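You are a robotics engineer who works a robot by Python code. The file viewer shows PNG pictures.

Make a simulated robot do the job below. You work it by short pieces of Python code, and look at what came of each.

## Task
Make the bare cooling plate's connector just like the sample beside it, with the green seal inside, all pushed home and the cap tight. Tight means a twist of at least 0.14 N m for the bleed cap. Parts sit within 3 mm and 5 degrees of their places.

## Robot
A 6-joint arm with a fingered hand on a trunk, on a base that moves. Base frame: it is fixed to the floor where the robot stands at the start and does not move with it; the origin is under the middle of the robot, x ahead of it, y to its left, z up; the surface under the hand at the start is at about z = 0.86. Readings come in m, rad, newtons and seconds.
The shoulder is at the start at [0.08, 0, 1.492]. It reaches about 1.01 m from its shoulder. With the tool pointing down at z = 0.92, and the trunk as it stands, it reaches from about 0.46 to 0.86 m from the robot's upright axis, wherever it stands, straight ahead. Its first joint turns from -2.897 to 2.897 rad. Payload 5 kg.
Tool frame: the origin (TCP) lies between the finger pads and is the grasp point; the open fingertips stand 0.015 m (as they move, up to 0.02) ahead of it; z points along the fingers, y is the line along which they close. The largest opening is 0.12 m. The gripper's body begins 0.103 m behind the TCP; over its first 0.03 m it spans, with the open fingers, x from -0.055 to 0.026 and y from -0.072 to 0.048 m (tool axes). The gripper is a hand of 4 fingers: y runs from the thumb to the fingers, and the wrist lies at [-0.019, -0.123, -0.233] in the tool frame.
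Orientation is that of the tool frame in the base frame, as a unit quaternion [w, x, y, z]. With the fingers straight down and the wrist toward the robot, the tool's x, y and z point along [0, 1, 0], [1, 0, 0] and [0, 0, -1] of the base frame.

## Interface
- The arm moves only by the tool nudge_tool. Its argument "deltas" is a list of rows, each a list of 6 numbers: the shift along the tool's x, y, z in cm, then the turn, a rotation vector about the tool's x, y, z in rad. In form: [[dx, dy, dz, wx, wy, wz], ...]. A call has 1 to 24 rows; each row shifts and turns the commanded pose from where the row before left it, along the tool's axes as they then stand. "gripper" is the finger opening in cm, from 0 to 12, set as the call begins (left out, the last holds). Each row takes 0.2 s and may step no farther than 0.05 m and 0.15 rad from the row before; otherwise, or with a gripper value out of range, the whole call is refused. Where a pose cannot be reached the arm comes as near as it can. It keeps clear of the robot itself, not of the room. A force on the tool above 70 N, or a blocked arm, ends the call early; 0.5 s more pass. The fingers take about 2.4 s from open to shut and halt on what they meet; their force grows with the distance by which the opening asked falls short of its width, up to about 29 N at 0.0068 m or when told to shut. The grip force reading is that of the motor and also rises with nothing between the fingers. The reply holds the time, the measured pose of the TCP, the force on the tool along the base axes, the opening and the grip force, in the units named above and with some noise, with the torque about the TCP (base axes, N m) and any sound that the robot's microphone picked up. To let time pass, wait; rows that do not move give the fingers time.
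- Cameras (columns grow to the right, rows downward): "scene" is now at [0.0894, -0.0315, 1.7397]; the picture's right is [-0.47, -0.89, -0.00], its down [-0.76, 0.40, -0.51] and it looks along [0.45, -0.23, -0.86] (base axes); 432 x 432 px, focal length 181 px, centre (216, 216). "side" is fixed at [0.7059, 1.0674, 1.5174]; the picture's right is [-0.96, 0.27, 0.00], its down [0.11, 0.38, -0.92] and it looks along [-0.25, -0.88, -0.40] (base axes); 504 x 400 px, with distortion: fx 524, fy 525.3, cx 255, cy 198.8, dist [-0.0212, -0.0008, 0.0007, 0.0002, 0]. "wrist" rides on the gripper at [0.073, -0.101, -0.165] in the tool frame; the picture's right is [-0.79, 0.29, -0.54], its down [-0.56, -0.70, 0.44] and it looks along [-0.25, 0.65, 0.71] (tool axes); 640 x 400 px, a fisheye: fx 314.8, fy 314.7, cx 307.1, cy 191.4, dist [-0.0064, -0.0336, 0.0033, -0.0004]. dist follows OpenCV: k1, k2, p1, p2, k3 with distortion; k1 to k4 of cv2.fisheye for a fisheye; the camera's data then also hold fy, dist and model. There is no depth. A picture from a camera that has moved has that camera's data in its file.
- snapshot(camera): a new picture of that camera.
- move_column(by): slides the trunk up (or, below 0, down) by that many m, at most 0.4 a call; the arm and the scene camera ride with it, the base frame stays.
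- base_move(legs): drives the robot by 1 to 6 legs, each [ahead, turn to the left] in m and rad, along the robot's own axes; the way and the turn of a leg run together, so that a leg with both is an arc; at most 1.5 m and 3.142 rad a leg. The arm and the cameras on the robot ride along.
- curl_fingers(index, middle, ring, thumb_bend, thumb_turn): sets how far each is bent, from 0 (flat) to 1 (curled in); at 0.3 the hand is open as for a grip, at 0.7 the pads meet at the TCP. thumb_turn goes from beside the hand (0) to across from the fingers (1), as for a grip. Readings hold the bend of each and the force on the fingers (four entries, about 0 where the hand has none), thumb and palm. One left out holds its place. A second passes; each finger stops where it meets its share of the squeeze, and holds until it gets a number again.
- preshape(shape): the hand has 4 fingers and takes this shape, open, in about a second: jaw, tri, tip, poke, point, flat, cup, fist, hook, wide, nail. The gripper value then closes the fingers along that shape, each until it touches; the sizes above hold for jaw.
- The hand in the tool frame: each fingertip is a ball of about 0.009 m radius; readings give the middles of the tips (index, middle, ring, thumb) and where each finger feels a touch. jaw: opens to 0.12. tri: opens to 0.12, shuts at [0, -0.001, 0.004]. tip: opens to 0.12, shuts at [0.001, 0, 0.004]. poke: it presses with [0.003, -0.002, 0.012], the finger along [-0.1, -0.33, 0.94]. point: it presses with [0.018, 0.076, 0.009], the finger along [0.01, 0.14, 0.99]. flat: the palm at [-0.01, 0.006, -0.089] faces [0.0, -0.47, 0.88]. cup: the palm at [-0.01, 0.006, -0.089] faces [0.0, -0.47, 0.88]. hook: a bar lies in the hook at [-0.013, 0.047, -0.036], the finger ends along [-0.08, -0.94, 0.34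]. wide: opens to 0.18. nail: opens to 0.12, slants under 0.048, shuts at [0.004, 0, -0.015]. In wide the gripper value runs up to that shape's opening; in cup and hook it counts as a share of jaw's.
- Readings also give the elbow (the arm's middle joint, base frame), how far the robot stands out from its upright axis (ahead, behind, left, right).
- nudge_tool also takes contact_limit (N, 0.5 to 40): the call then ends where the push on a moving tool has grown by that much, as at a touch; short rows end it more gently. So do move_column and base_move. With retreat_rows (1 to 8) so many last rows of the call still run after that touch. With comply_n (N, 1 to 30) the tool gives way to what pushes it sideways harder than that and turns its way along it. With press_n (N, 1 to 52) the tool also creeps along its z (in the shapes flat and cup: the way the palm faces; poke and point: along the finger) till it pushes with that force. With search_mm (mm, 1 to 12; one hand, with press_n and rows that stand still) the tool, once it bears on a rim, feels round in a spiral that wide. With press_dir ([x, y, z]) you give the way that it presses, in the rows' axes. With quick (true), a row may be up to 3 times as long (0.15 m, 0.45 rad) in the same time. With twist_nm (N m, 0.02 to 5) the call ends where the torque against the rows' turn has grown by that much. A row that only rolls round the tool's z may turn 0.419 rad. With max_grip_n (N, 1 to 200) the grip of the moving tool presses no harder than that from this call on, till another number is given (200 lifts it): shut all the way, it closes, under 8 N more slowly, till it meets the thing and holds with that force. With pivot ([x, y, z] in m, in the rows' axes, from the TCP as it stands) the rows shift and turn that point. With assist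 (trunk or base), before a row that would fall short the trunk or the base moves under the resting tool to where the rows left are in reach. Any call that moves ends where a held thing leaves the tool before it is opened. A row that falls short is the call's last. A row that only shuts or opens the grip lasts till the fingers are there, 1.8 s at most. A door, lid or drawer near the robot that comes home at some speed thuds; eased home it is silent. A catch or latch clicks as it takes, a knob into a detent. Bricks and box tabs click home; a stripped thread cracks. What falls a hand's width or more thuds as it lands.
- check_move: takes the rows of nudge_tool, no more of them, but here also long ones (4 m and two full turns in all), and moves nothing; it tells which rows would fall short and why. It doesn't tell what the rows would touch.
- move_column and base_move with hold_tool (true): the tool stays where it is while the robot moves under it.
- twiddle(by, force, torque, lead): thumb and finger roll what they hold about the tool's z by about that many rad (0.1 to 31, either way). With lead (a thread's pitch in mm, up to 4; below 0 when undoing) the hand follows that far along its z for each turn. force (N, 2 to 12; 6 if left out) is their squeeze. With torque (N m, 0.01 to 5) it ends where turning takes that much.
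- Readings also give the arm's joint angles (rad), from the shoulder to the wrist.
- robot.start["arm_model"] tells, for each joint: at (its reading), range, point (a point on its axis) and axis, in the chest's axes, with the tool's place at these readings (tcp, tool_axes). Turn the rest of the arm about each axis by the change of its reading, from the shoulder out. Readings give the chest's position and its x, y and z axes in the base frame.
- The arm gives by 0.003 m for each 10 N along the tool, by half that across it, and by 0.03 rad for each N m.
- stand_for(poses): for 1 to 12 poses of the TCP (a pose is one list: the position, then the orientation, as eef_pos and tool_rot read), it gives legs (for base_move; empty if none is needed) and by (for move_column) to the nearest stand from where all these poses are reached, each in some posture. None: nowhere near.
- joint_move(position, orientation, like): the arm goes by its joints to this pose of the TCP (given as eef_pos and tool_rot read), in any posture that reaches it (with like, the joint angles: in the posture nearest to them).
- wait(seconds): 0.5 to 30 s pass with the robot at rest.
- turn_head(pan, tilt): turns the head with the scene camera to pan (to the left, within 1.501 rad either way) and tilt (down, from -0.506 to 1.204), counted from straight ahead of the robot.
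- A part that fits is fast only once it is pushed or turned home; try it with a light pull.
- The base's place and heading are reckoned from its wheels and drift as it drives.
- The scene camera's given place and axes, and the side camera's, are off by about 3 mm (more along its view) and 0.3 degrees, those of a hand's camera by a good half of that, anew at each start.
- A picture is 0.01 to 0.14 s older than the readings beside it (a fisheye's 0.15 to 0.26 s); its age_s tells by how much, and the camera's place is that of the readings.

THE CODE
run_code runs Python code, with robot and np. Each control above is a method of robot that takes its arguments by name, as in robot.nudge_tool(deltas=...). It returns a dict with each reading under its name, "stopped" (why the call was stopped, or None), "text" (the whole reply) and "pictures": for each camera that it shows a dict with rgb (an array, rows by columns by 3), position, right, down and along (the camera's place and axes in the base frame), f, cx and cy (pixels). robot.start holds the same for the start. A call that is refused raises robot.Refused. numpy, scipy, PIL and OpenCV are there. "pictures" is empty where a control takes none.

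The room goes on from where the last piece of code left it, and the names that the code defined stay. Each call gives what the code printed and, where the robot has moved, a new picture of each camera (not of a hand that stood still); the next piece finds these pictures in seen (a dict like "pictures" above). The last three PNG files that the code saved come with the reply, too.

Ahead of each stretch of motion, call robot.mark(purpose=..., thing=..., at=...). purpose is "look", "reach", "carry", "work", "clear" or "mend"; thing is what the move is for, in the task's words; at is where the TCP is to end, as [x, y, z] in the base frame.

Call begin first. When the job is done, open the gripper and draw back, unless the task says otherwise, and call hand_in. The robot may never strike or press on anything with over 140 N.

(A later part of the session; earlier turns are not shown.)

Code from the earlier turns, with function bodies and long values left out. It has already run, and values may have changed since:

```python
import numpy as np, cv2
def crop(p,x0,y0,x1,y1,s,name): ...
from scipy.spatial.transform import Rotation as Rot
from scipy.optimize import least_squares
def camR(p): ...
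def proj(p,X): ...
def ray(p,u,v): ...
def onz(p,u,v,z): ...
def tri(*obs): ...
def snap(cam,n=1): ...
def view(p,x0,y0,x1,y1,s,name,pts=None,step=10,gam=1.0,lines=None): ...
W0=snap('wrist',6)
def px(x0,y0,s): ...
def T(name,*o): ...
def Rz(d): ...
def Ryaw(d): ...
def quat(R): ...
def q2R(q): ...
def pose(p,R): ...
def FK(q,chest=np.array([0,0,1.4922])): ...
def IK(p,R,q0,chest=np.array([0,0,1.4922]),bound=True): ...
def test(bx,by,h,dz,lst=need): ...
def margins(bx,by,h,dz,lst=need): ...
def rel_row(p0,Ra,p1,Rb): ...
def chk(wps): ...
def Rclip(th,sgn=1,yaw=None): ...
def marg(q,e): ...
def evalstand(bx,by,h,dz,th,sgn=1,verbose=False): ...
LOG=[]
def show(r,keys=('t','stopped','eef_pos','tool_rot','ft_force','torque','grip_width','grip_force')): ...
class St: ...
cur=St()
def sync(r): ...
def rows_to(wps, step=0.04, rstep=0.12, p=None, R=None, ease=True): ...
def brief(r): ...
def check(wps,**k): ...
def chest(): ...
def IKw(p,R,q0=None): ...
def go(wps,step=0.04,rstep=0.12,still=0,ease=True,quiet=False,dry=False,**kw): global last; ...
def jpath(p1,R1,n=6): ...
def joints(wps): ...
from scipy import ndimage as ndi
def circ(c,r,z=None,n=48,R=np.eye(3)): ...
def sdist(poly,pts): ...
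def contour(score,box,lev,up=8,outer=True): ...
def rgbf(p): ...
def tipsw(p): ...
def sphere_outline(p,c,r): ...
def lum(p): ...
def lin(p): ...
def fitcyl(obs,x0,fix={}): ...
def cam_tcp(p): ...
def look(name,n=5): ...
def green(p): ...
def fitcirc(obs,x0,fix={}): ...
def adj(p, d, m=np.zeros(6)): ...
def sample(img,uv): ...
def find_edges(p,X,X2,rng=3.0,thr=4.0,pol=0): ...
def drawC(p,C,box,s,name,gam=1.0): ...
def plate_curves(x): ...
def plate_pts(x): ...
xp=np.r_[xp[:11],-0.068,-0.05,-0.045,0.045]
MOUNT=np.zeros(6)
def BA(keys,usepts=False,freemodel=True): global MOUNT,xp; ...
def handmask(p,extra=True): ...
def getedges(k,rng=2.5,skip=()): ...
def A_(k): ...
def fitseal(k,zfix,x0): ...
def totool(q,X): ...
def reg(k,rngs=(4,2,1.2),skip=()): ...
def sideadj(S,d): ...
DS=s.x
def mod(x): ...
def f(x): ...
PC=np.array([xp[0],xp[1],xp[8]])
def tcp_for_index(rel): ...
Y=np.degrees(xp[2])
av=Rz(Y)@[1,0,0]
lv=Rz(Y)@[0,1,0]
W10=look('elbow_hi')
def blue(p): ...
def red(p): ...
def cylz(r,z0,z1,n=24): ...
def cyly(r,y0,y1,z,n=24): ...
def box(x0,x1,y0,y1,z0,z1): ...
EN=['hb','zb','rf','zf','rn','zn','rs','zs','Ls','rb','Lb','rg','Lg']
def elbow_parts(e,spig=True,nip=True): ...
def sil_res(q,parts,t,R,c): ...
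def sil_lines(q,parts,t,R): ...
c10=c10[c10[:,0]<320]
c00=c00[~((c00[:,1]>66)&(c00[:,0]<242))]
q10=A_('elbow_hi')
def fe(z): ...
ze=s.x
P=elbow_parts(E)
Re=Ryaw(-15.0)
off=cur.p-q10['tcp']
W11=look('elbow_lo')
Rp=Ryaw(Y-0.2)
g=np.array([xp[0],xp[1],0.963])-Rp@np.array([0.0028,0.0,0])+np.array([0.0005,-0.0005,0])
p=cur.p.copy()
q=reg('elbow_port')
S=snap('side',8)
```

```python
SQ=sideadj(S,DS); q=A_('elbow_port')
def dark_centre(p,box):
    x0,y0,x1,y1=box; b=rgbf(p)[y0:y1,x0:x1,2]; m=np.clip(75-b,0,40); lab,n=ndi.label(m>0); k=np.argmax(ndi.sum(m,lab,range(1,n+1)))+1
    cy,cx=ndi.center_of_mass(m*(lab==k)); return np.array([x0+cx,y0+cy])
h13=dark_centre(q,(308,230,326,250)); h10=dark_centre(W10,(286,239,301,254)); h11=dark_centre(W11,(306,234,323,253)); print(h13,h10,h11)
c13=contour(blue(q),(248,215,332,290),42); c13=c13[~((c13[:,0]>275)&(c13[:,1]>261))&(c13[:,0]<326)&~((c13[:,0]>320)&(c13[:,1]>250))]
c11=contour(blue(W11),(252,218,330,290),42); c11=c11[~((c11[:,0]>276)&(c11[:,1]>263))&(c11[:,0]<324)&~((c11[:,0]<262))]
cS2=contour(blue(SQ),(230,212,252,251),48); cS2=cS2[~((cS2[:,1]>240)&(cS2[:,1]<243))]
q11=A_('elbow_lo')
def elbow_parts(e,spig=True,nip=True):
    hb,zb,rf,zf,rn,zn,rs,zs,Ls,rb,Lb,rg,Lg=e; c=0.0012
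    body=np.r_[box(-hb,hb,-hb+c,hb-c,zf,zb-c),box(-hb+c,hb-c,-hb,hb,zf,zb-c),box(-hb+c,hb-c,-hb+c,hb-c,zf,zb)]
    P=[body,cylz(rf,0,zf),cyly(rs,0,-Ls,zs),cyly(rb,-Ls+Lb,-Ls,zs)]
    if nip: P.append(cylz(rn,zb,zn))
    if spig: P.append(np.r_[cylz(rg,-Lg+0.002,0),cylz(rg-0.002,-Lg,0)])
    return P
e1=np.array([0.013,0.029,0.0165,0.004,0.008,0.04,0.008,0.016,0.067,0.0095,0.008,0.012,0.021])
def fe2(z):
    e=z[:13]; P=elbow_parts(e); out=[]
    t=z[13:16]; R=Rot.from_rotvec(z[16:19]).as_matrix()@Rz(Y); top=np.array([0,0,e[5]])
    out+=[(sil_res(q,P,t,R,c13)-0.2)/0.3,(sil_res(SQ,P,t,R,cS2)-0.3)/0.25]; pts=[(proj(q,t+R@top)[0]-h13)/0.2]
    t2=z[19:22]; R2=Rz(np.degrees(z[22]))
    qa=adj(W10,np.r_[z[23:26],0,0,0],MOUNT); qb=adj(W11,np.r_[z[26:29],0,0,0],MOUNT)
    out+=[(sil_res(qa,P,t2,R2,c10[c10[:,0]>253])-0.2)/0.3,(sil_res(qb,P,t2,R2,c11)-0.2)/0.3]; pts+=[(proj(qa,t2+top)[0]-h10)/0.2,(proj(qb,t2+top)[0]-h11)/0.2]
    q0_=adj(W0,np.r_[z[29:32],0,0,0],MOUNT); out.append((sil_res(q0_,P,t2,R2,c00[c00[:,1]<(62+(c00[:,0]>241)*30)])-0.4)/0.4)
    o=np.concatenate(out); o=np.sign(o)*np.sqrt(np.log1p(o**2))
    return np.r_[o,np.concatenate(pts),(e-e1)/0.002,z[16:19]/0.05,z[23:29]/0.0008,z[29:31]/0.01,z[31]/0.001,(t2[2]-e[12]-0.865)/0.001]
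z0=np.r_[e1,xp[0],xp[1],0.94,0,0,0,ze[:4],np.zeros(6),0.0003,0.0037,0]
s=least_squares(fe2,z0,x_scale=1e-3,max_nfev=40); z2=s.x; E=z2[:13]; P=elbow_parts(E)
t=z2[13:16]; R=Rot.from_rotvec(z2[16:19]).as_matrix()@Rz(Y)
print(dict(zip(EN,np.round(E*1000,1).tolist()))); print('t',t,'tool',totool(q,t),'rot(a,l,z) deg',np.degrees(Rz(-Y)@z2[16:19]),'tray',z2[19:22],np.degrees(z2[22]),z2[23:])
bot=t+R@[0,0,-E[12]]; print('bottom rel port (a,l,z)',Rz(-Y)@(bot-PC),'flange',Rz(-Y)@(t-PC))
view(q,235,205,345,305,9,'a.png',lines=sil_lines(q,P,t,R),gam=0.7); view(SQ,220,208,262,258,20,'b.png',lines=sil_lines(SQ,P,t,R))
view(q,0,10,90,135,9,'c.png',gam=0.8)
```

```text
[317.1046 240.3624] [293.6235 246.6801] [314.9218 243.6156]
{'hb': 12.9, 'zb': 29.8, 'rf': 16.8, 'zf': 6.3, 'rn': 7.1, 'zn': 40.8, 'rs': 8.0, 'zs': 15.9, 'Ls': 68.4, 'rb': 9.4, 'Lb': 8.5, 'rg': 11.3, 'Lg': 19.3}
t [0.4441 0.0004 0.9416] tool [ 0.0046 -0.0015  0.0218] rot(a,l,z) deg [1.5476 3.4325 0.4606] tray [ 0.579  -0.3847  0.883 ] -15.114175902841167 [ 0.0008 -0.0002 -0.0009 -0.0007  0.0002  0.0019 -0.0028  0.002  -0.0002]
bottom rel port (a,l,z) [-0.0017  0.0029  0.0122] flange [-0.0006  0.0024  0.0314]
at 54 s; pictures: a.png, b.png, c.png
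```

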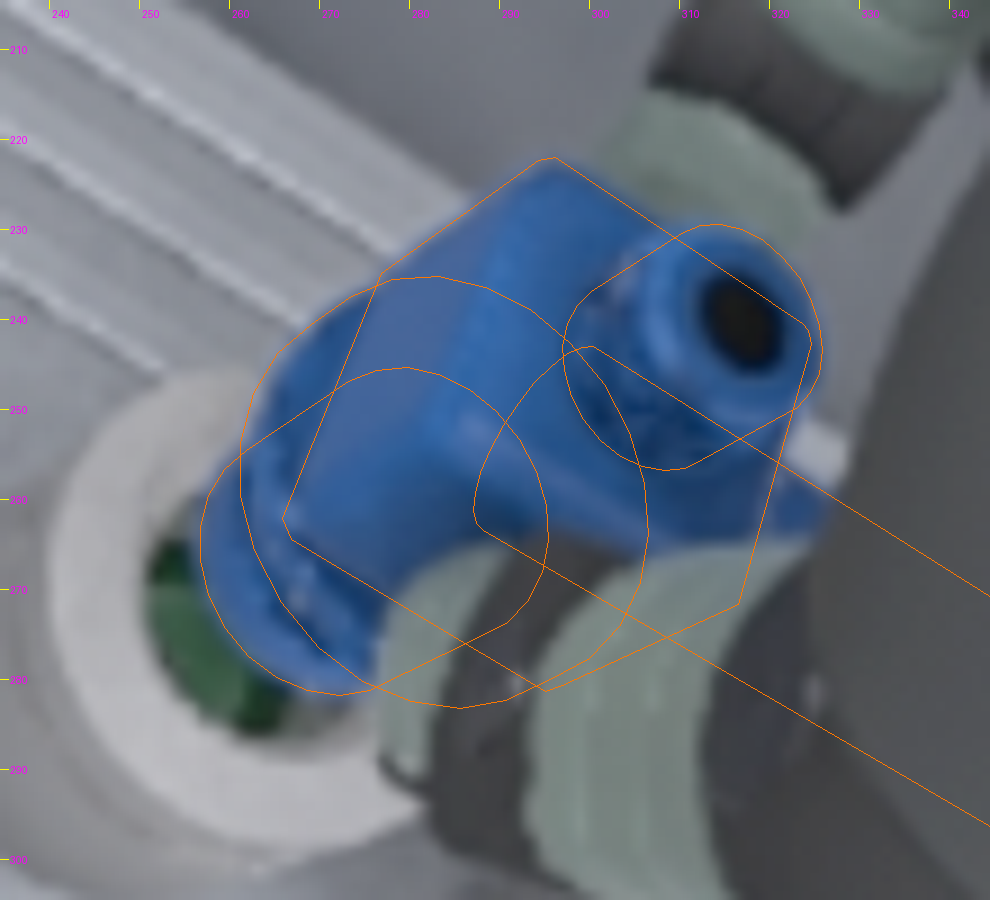

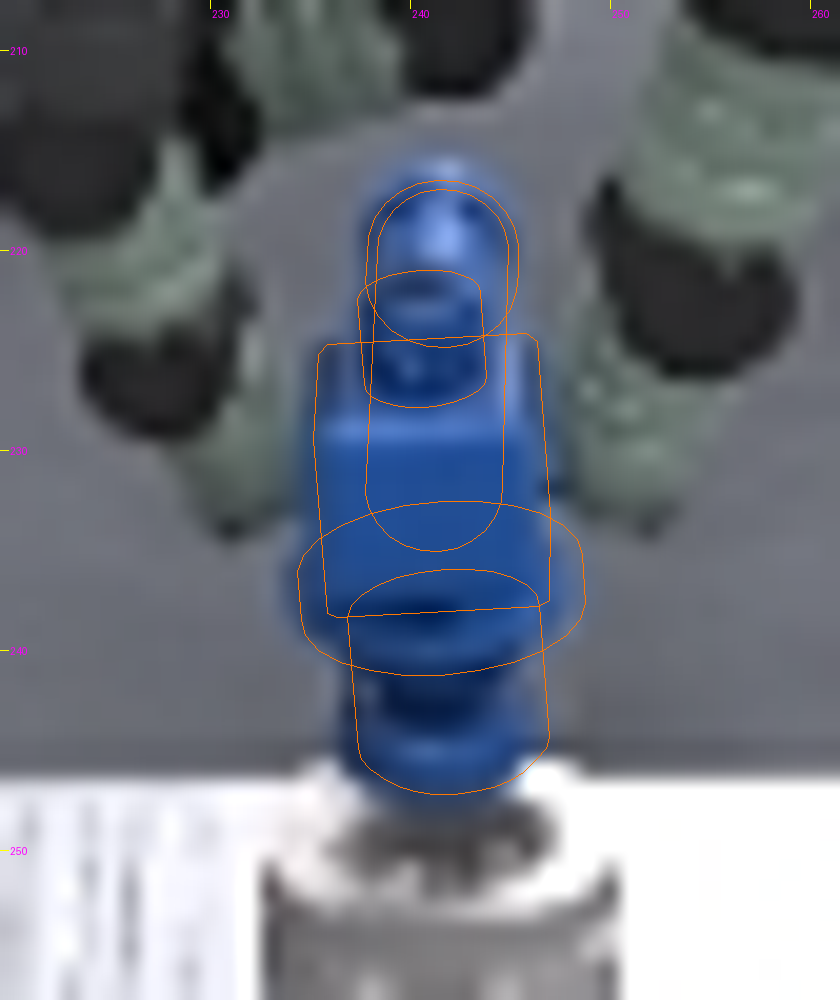

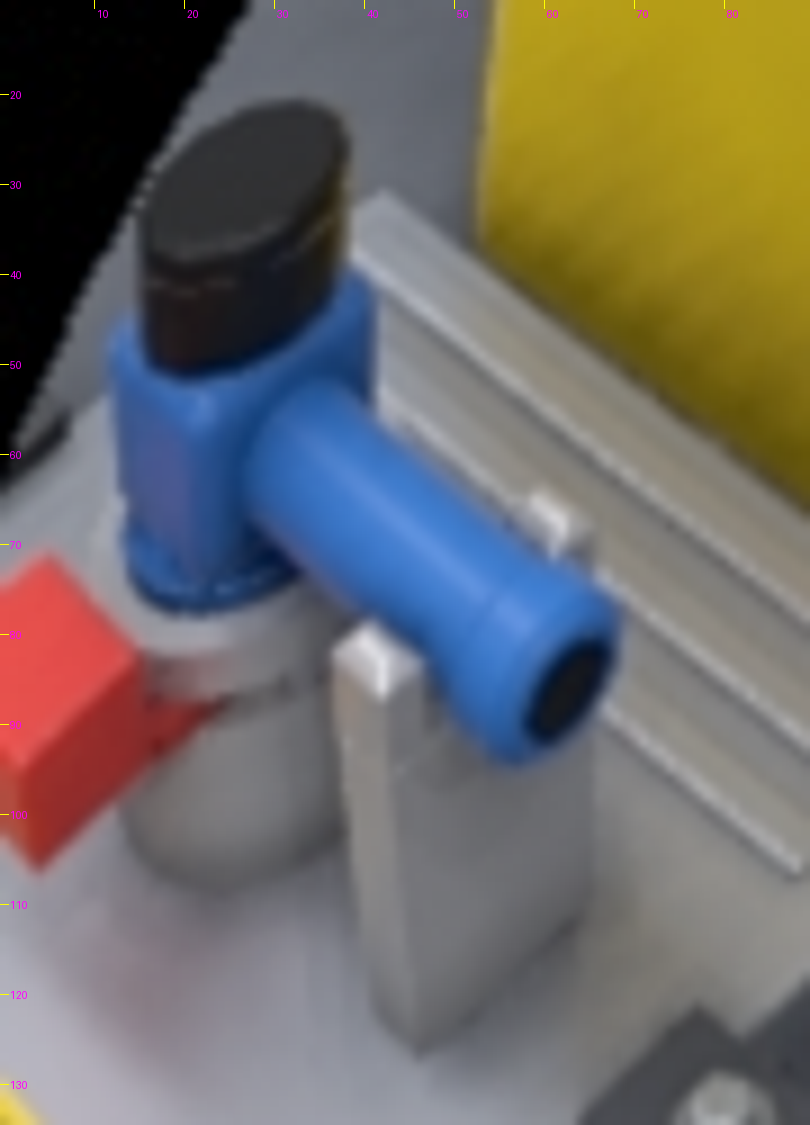

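```python
def fe3(z):
    e=z[:13]; P=elbow_parts(e); out=[]
    t=z[13:16]; R=Rot.from_rotvec(z[16:19]).as_matrix()@Rz(Y); top=np.array([0,0,e[5]])
    qs=sideadj(SQ,np.r_[0,0,z[32],0,0,0])
    out+=[(sil_res(q,P,t,R,c13)-0.2)/0.4,(sil_res(qs,P,t,R,cS2)-0.3)/0.25]; pts=[(proj(q,t+R@top)[0]-h13)/0.3]
    t2=z[19:22]; R2=Rz(np.degrees(z[22]))
    qa=adj(W10,np.r_[z[23:26],0,0,0],MOUNT); qb=adj(W11,np.r_[z[26:29],0,0,0],MOUNT)
    out+=[(sil_res(qa,P,t2,R2,c10[c10[:,0]>253])-0.2)/0.4,(sil_res(qb,P,t2,R2,c11)-0.2)/0.4]; pts+=[(proj(qa,t2+top)[0]-h10)/0.3,(proj(qb,t2+top)[0]-h11)/0.3]
    q0_=adj(W0,np.r_[z[29:32],0,0,0],MOUNT); out.append((sil_res(q0_,P,t2,R2,c00[c00[:,1]<(62+(c00[:,0]>241)*30)])-0.4)/0.5)
    o=np.concatenate(out); o=0.5*np.sign(o)*np.sqrt(2*(np.sqrt(1+o**2)-1))
    return np.r_[o,np.concatenate(pts),(e-e1)/0.002,z[16:19]/0.04,z[23:29]/0.0008,z[29:31]/0.01,z[31]/0.001,z[32]/0.001,(totool(q,t+R@[0,0,0.019])[1]-0.0007)/0.0003]
z0=np.r_[E,xp[0]+0.001,xp[1],0.939,0,0,0,z2[19:],0]
s=least_squares(fe3,z0,x_scale=1e-3,max_nfev=60); z3=s.x; E=z3[:13]; P=elbow_parts(E); print(s.status,s.cost)
t=z3[13:16]; R=Rot.from_rotvec(z3[16:19]).as_matrix()@Rz(Y)
print(dict(zip(EN,np.round(E*1000,1).tolist()))); print('t',t,'tool',totool(q,t),'rot(a,l,z) deg',np.degrees(Rz(-Y)@z3[16:19]),'tray',z3[19:22],np.degrees(z3[22]),z3[23:])
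bot=t+R@[0,0,-E[12]]; print('bottom rel port (a,l,z)',Rz(-Y)@(bot-PC),'flange',Rz(-Y)@(t-PC))
view(q,235,205,345,305,9,'a.png',lines=sil_lines(q,P,t,R),gam=0.7); view(SQ,220,208,262,270,16,'b.png',lines=sil_lines(SQ,P,t,R)+[circ(PC,0.022),circ(PC,0.022,z=xp[7])])
```

```text
2 126.02465846757683
{'hb': 13.1, 'zb': 29.3, 'rf': 17.0, 'zf': 3.9, 'rn': 7.2, 'zn': 40.6, 'rs': 8.1, 'zs': 15.3, 'Ls': 69.3, 'rb': 9.2, 'Lb': 8.2, 'rg': 11.4, 'Lg': 20.2}
t [ 0.4447 -0.0003  0.941 ] tool [ 0.0041 -0.0007  0.0225] rot(a,l,z) deg [1.3801 3.2246 0.1134] tray [ 0.5801 -0.3859  0.8808] -15.301977886458447 [ 0.0005  0.     -0.0008 -0.0005 -0.      0.0008 -0.0061 -0.0002 -0.     -0.0017]
bottom rel port (a,l,z) [-0.001   0.0023  0.0106] flange [0.0002 0.0018 0.0308]
at 54 s; pictures: a.png, b.png
```

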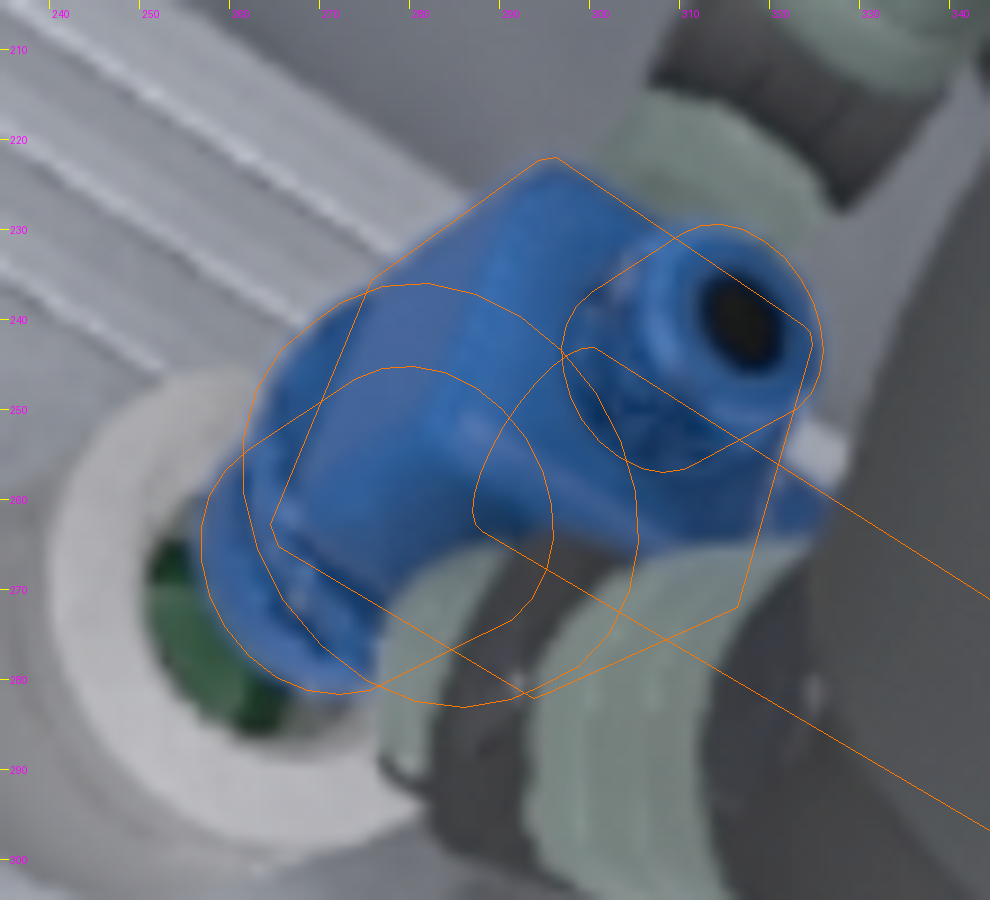

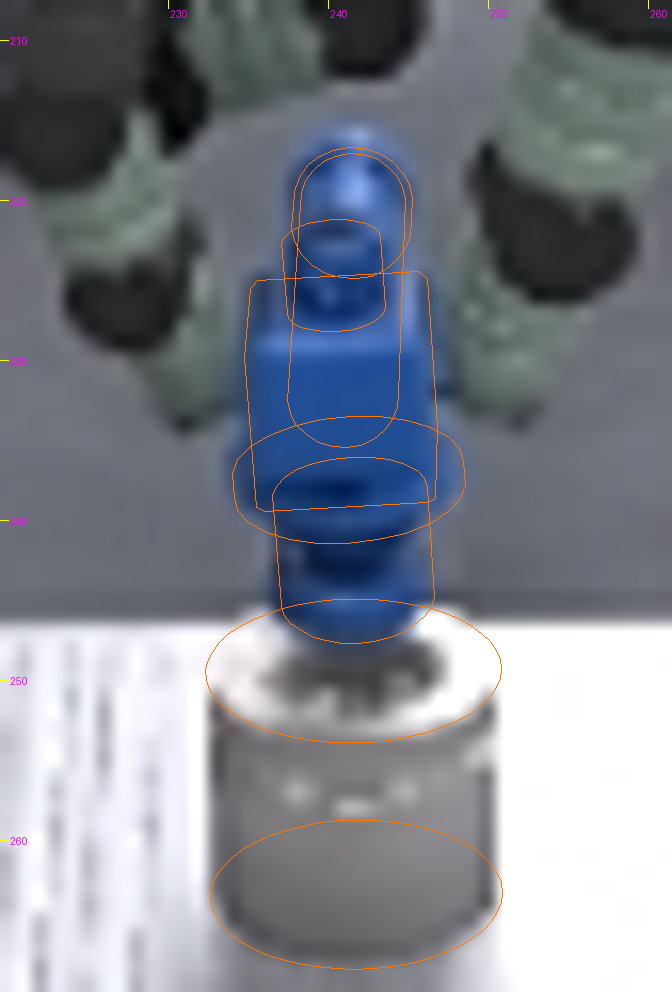

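```python
dR=Rot.from_rotvec(np.radians(-2.2)*lv+np.radians(-0.6)*av).as_matrix()
Ri=dR@cur.R
off=cur.p-q['tcp']
tc=bot+dR@(q['tcp']-bot)+0.0005*av-0.0021*lv+off
robot.mark(purpose='work',thing='blue elbow',at=(tc+[0,0,-0.031]).tolist())
r=go([(tc+[0,0,-0.005],Ri)],step=0.004,rstep=0.025,ease=False)
r=go([(tc+[0,0,-0.034],Ri)],step=0.002,ease=False,contact_limit=7)
look('elbow_in1'); q=reg('elbow_in1')
view(q,225,195,345,315,8,'a.png',lines=[circ(PC,0.022),circ(PC,0.0142)],gam=0.7)
S=snap('side',8); view(S,215,205,270,272,15,'b.png',step=5)
```

```text
rows 2 err mm [1.3 1.  1.4] rot [0.003 0.001 0.002]
t: 54.8 | eef_pos: [0.4436, -0.0055, 0.9595] | tool_rot: [0.017, 0.797, 0.604, 0.008] | ft_force: [0.0, 0.4, -0.8] | torque: [0.01, -0.01, -0.03] | grip_width: 0.0235 | grip_force: 23.7 | shape: tip | bend: [0.62, 1.0, 1.0, 0.62, 1.0] | finger forces: [21.9, 0.0, 0.1, 0.1, 22.0, 0.0] | fingertips: [[0.0007, 0.0202, 0.0036], [-0.0111, -0.0021, -0.0697], [-0.033, -0.0044, -0.0782], [0.0014, -0.0199, 0.0031]] | touch: [[0.0011, 0.0158, 0.0041], -, -, [0.0014, -0.0129, 0.0034]] | joint angles: [-0.412, 0.213, 0.0, 2.011, -0.421, -1.663, 0.531] | joints allow a turn about the tool's z of: [0.698, -1.92]
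rows 15 err mm [-0.3  0.1  4. ] rot [0.006 0.003 0.002]
t: 58.1 | eef_pos: [0.442, -0.0064, 0.9331] | tool_rot: [0.015, 0.797, 0.604, 0.008] | ft_force: [-0.7, 0.3, 3.1] | torque: [0.03, 0.08, -0.03] | grip_width: 0.0235 | grip_force: 23.3 | shape: tip | bend: [0.62, 1.0, 1.0, 0.62, 1.0] | finger forces: [22.5, 0.1, 0.1, 0.1, 22.6, 0.1] | fingertips: [[0.0007, 0.0202, 0.0036], [-0.0111, -0.0021, -0.0697], [-0.033, -0.0044, -0.0782], [0.0001, -0.0202, 0.003]] | touch: [[0.0008, 0.0155, 0.0042], -, -, [0.0001, -0.013, 0.0034]] | joint angles: [-0.412, 0.182, 0.0, 1.965, -0.419, -1.592, 0.564] | joints allow a turn about the tool's z of: [0.873, -2.094]
elbow_in1 corr [-0.0008 -0.0004 -0.0007 -0.0016  0.0018 -0.0007] res 0.43 tcp [ 0.4423 -0.0056  0.9325]
at 58 s; pictures: scene, wrist, side, a.png, b.png
```

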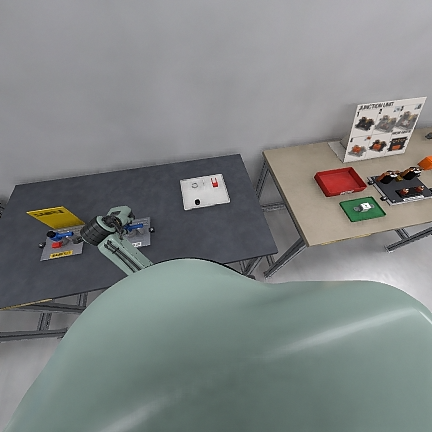

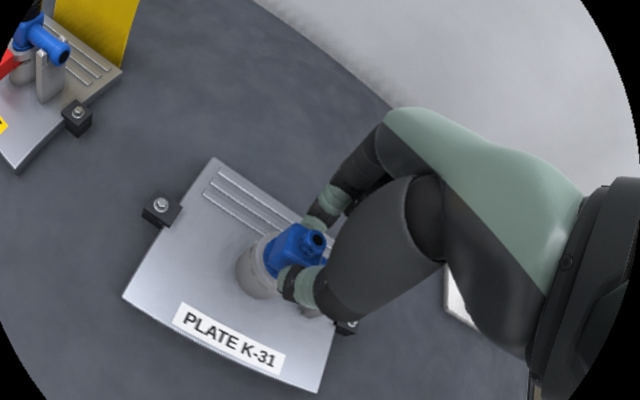

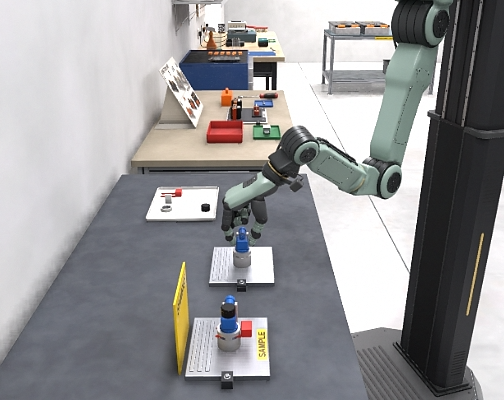

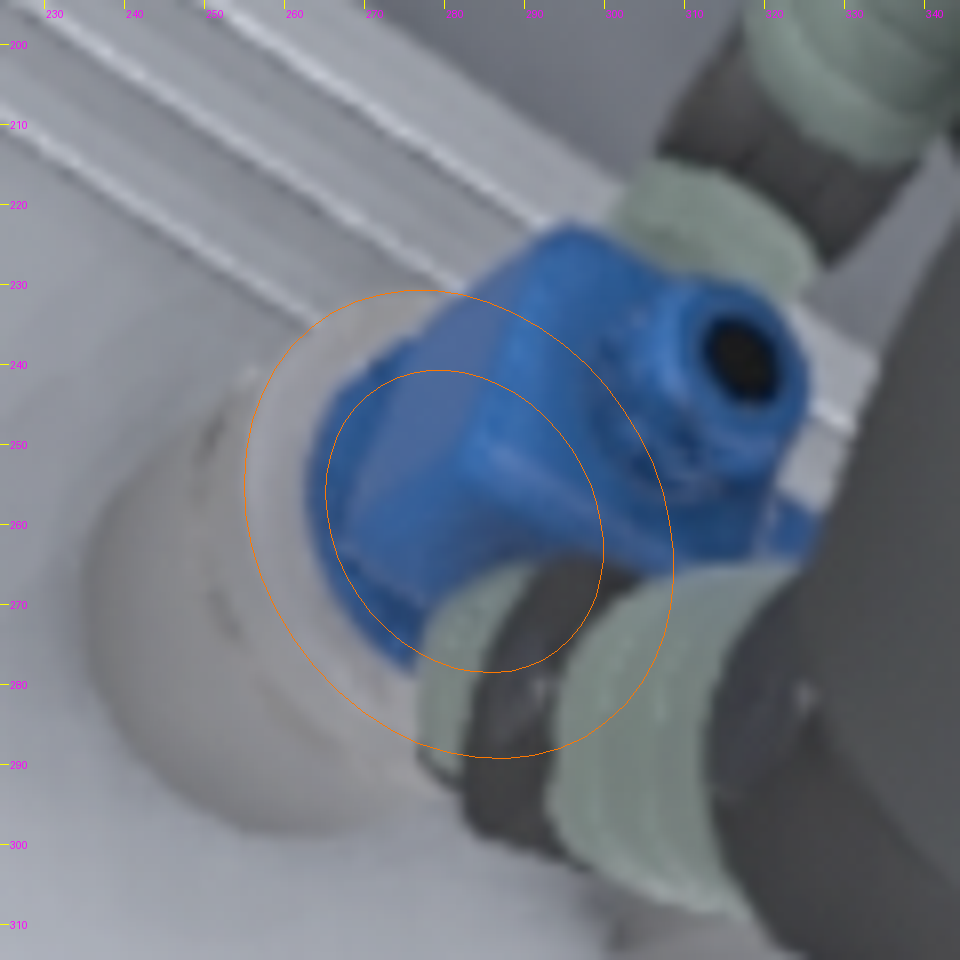

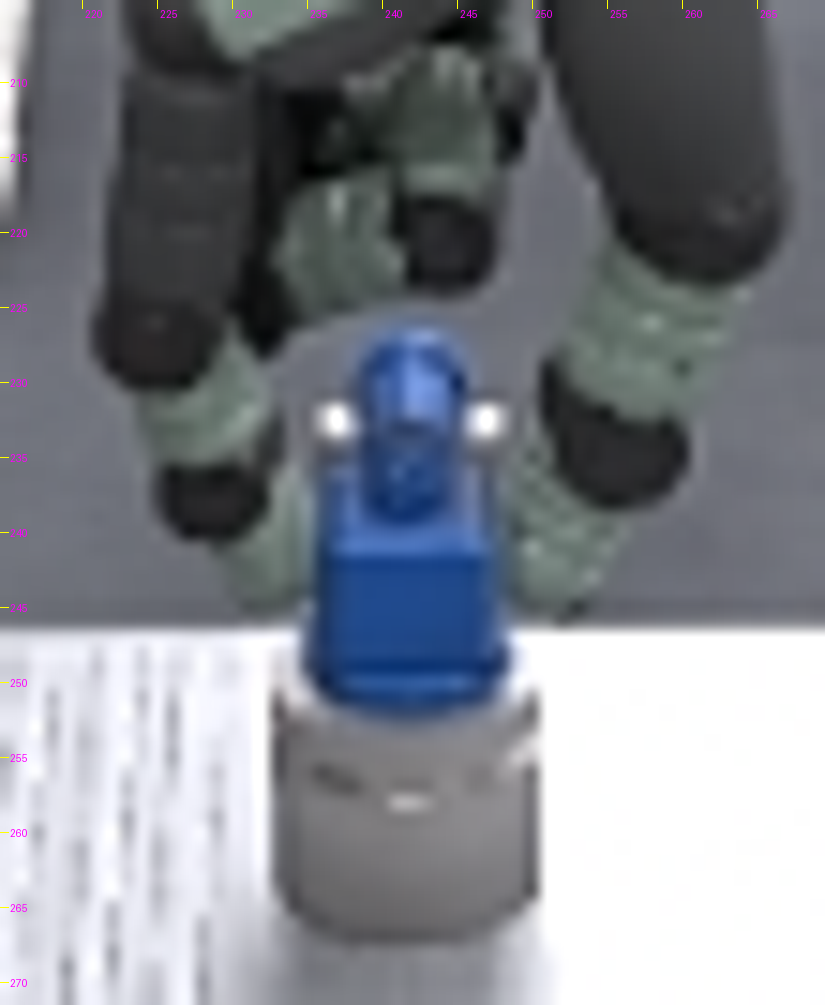

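```python
cur.R=Ri
r=robot.nudge_tool(deltas=[[0.]*6]*8,press_n=20,press_dir=(Ri.T@[0,0,-1.]).tolist()); last=r; brief(r); sync(r)
look('elbow_in2'); q=reg('elbow_in2')
view(q,225,195,345,315,8,'a.png',lines=[circ(PC,0.022),circ(PC,0.0168)],gam=0.7)
S=snap('side',8); view(S,215,205,270,272,15,'b.png',step=5)
print(dark_centre(q,(306,228,328,252)),proj(q,PC+[0,0,0.0406]))
```

```text
t: 59.9 | eef_pos: [0.4428, -0.0045, 0.9305] | tool_rot: [0.017, 0.797, 0.604, 0.012] | ft_force: [-0.6, -0.4, 19.5] | mean force: [-1.52, -0.4, 16.56] | torque: [0.05, 0.11, -0.03] | grip_width: 0.0245 | grip_force: 23.8 | shape: tip | bend: [0.62, 1.0, 1.0, 0.62, 1.0] | finger forces: [24.7, 0.0, 0.0, 0.0, 26.3, 0.0] | fingertips: [[0.0009, 0.0214, 0.0033], [-0.0111, -0.0021, -0.0697], [-0.033, -0.0044, -0.0782], [0.0, -0.0192, 0.0035]] | touch: [[0.0017, 0.0146, 0.0046], -, -, [0.0001, -0.0134, 0.0025]] | joint angles: [-0.412, 0.178, 0.0, 1.958, -0.419, -1.578, 0.572] | joints allow a turn about the tool's z of: [0.873, -2.094] | heard: snap
elbow_in2 corr [ 0.0004  0.0002 -0.001  -0.0008  0.0013 -0.0024] res 0.46 tcp [ 0.4427 -0.0053  0.9305]
[318.597  238.4416] [[318.1881 238.7693]]
at 60 s; pictures: scene, wrist, side, a.png, b.png
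```

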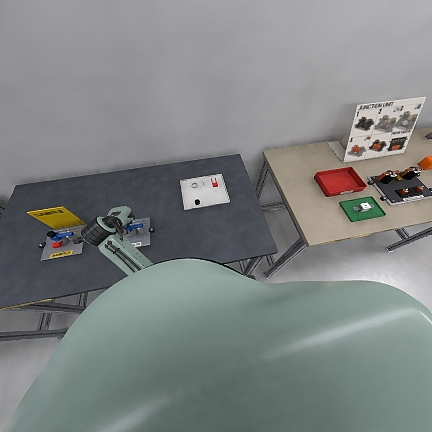

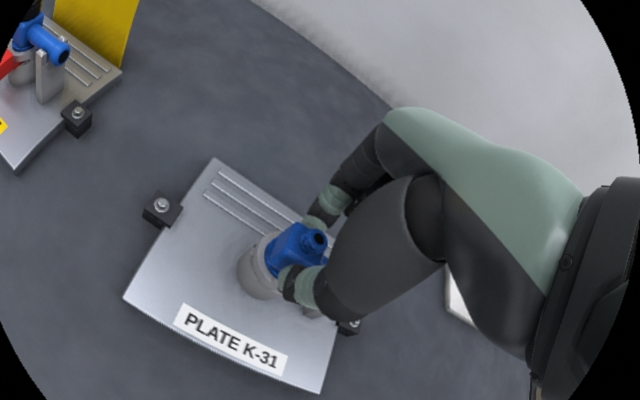

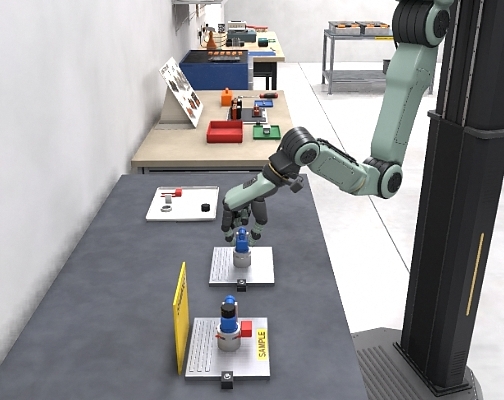

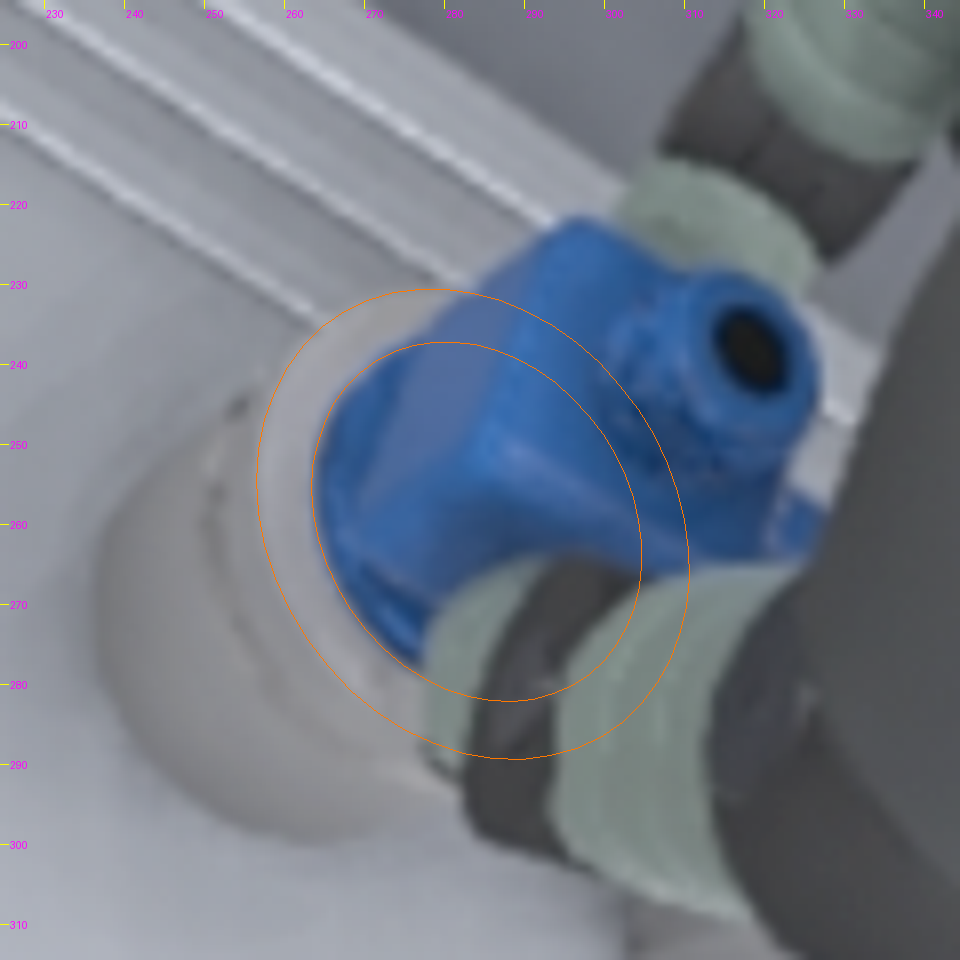

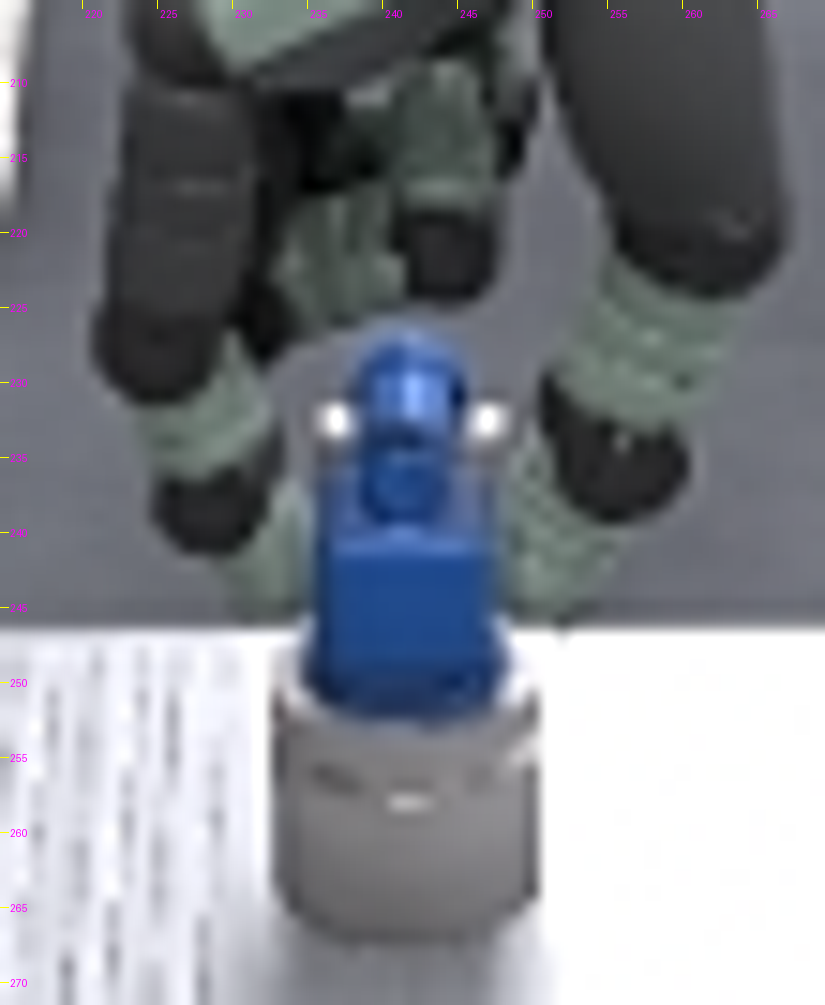

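```python
def shift(d,n=1,still=0,**kw):
    global last
    row=list(cur.R.T@np.array(d,float)*100/n)+[0,0,0]
    r=robot.nudge_tool(deltas=[[float(x) for x in row]]*n+[[0.]*6]*still,**kw); last=r; LOG.append(r); brief(r); sync(r); return r
r=shift([0,0,0.0055],n=3,still=2)
if r['ft_force'][2]>-2.5:
    r=shift([0,0,max(0.001,(r['ft_force'][2]+4.5)*0.00036)],n=1,still=3)
look('elbow_pull'); q=reg('elbow_pull'); print(dark_centre(q,(306,228,328,252)),proj(q,PC+[0,0,0.0406]))
```

```text
t: 61.0 | eef_pos: [0.4429, -0.0046, 0.9309] | tool_rot: [0.015, 0.797, 0.604, 0.01] | ft_force: [-1.1, 0.3, 8.2] | mean force: [-0.25, 0.22, 9.26] | torque: [0.06, 0.08, -0.01] | grip_width: 0.024 | grip_force: 24.1 | shape: tip | bend: [0.62, 1.0, 1.0, 0.62, 1.0] | finger forces: [24.0, 0.1, 0.0, 0.1, 24.5, 0.0] | fingertips: [[0.0009, 0.0214, 0.0033], [-0.0111, -0.0021, -0.0697], [-0.033, -0.0044, -0.0782], [0.0003, -0.02, 0.0022]] | touch: [[0.0007, 0.015, 0.0041], -, -, [-0.0001, -0.013, 0.0029]] | joint angles: [-0.412, 0.18, 0.0, 1.962, -0.419, -1.585, 0.569] | joints allow a turn about the tool's z of: [0.873, -2.094]
t: 61.9 | eef_pos: [0.4415, -0.0056, 0.9312] | tool_rot: [0.016, 0.797, 0.604, 0.008] | ft_force: [-0.1, 0.0, 3.5] | mean force: [0.37, -0.27, 2.93] | torque: [0.0, 0.04, -0.03] | grip_width: 0.0243 | grip_force: 23.6 | shape: tip | bend: [0.62, 1.0, 1.0, 0.62, 1.0] | finger forces: [23.3, 0.0, 0.0, 0.0, 23.2, 0.0] | fingertips: [[0.0009, 0.0214, 0.0033], [-0.0111, -0.0021, -0.0697], [-0.033, -0.0044, -0.0782], [0.0003, -0.02, 0.0022]] | touch: [[0.0013, 0.0146, 0.0044], -, -, [-0.0003, -0.0132, 0.0025]] | joint angles: [-0.412, 0.182, 0.0, 1.963, -0.419, -1.59, 0.565] | joints allow a turn about the tool's z of: [0.873, -2.094]
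elbow_pull corr [-0.0001 -0.001  -0.0001 -0.0007  0.0008 -0.0028] res 0.47 tcp [ 0.4428 -0.0053  0.9314]
[317.9676 239.272 ] [[317.4493 239.6678]]
at 62 s; pictures: scene, wrist, side
```

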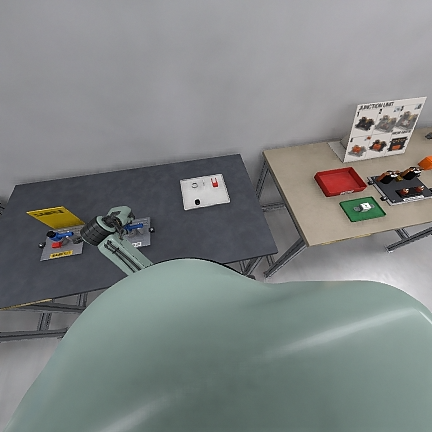

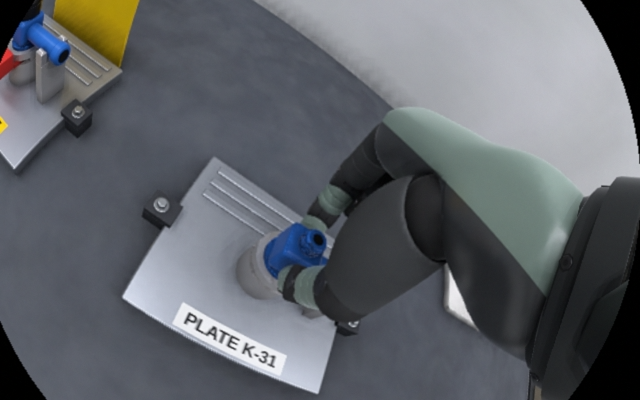

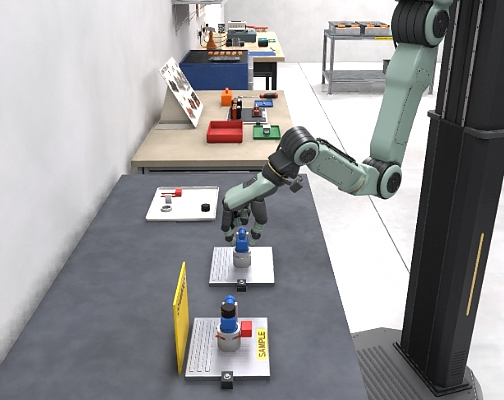

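```python
r=shift([0,0,0.0036],n=2,still=3)
look('elbow_pull2'); q=reg('elbow_pull2'); print(dark_centre(q,(306,228,328,252)),proj(q,PC+[0,0,0.0406]))
```

```text
t: 63.0 | eef_pos: [0.4416, -0.0057, 0.9316] | tool_rot: [0.015, 0.797, 0.603, 0.007] | ft_force: [0.6, -1.0, -4.3] | mean force: [0.05, -0.64, -4.1] | torque: [-0.02, 0.05, -0.04] | grip_width: 0.024 | grip_force: 23.9 | shape: tip | bend: [0.62, 1.0, 1.0, 0.62, 1.0] | finger forces: [22.0, 0.0, 0.1, 0.0, 22.1, 0.0] | fingertips: [[0.0014, 0.0195, 0.0039], [-0.0111, -0.0021, -0.0697], [-0.033, -0.0044, -0.0782], [0.0003, -0.02, 0.0022]] | touch: [[0.001, 0.0148, 0.0039], -, -, [-0.0001, -0.012, 0.0032]] | joint angles: [-0.412, 0.182, 0.0, 1.965, -0.419, -1.595, 0.564] | joints allow a turn about the tool's z of: [0.873, -2.094]
elbow_pull2 corr [ 0.0011  0.0007  0.0001 -0.0004  0.0014 -0.0019] res 0.47 tcp [ 0.4429 -0.0055  0.9317]
[317.5687 239.7283] [[316.9248 240.0378]]
at 63 s; pictures: scene, wrist, side
```

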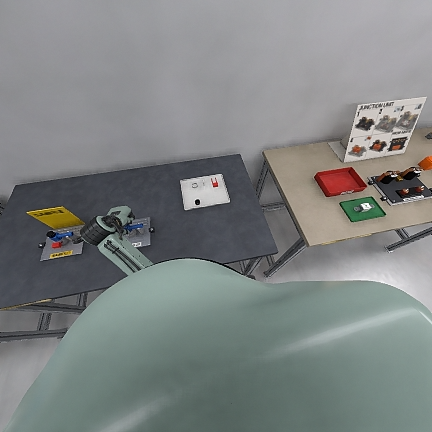

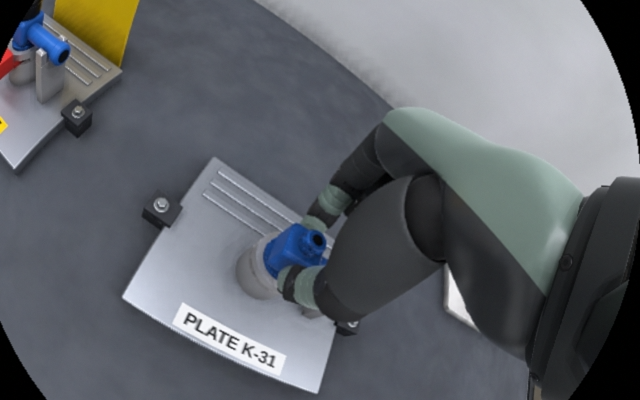

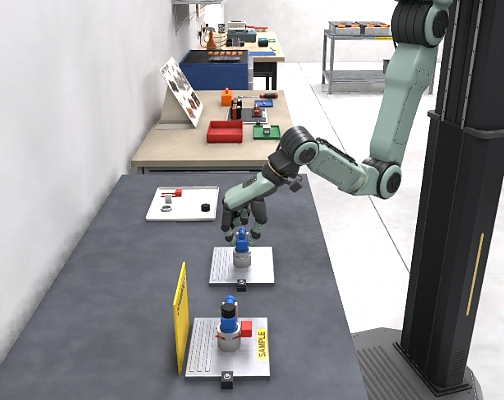

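```python
view(A_('elbow_grip'),345,290,410,370,13,'a.png',step=5,gam=0.8)
view(A_('seal_grip'),385,290,450,350,15,'b.png',step=5,gam=0.8)
view(A_('seal_in'),75,0,140,45,16,'c.png',step=5,gam=0.8)
```

```text
at 63 s; pictures: a.png, b.png, c.png
```

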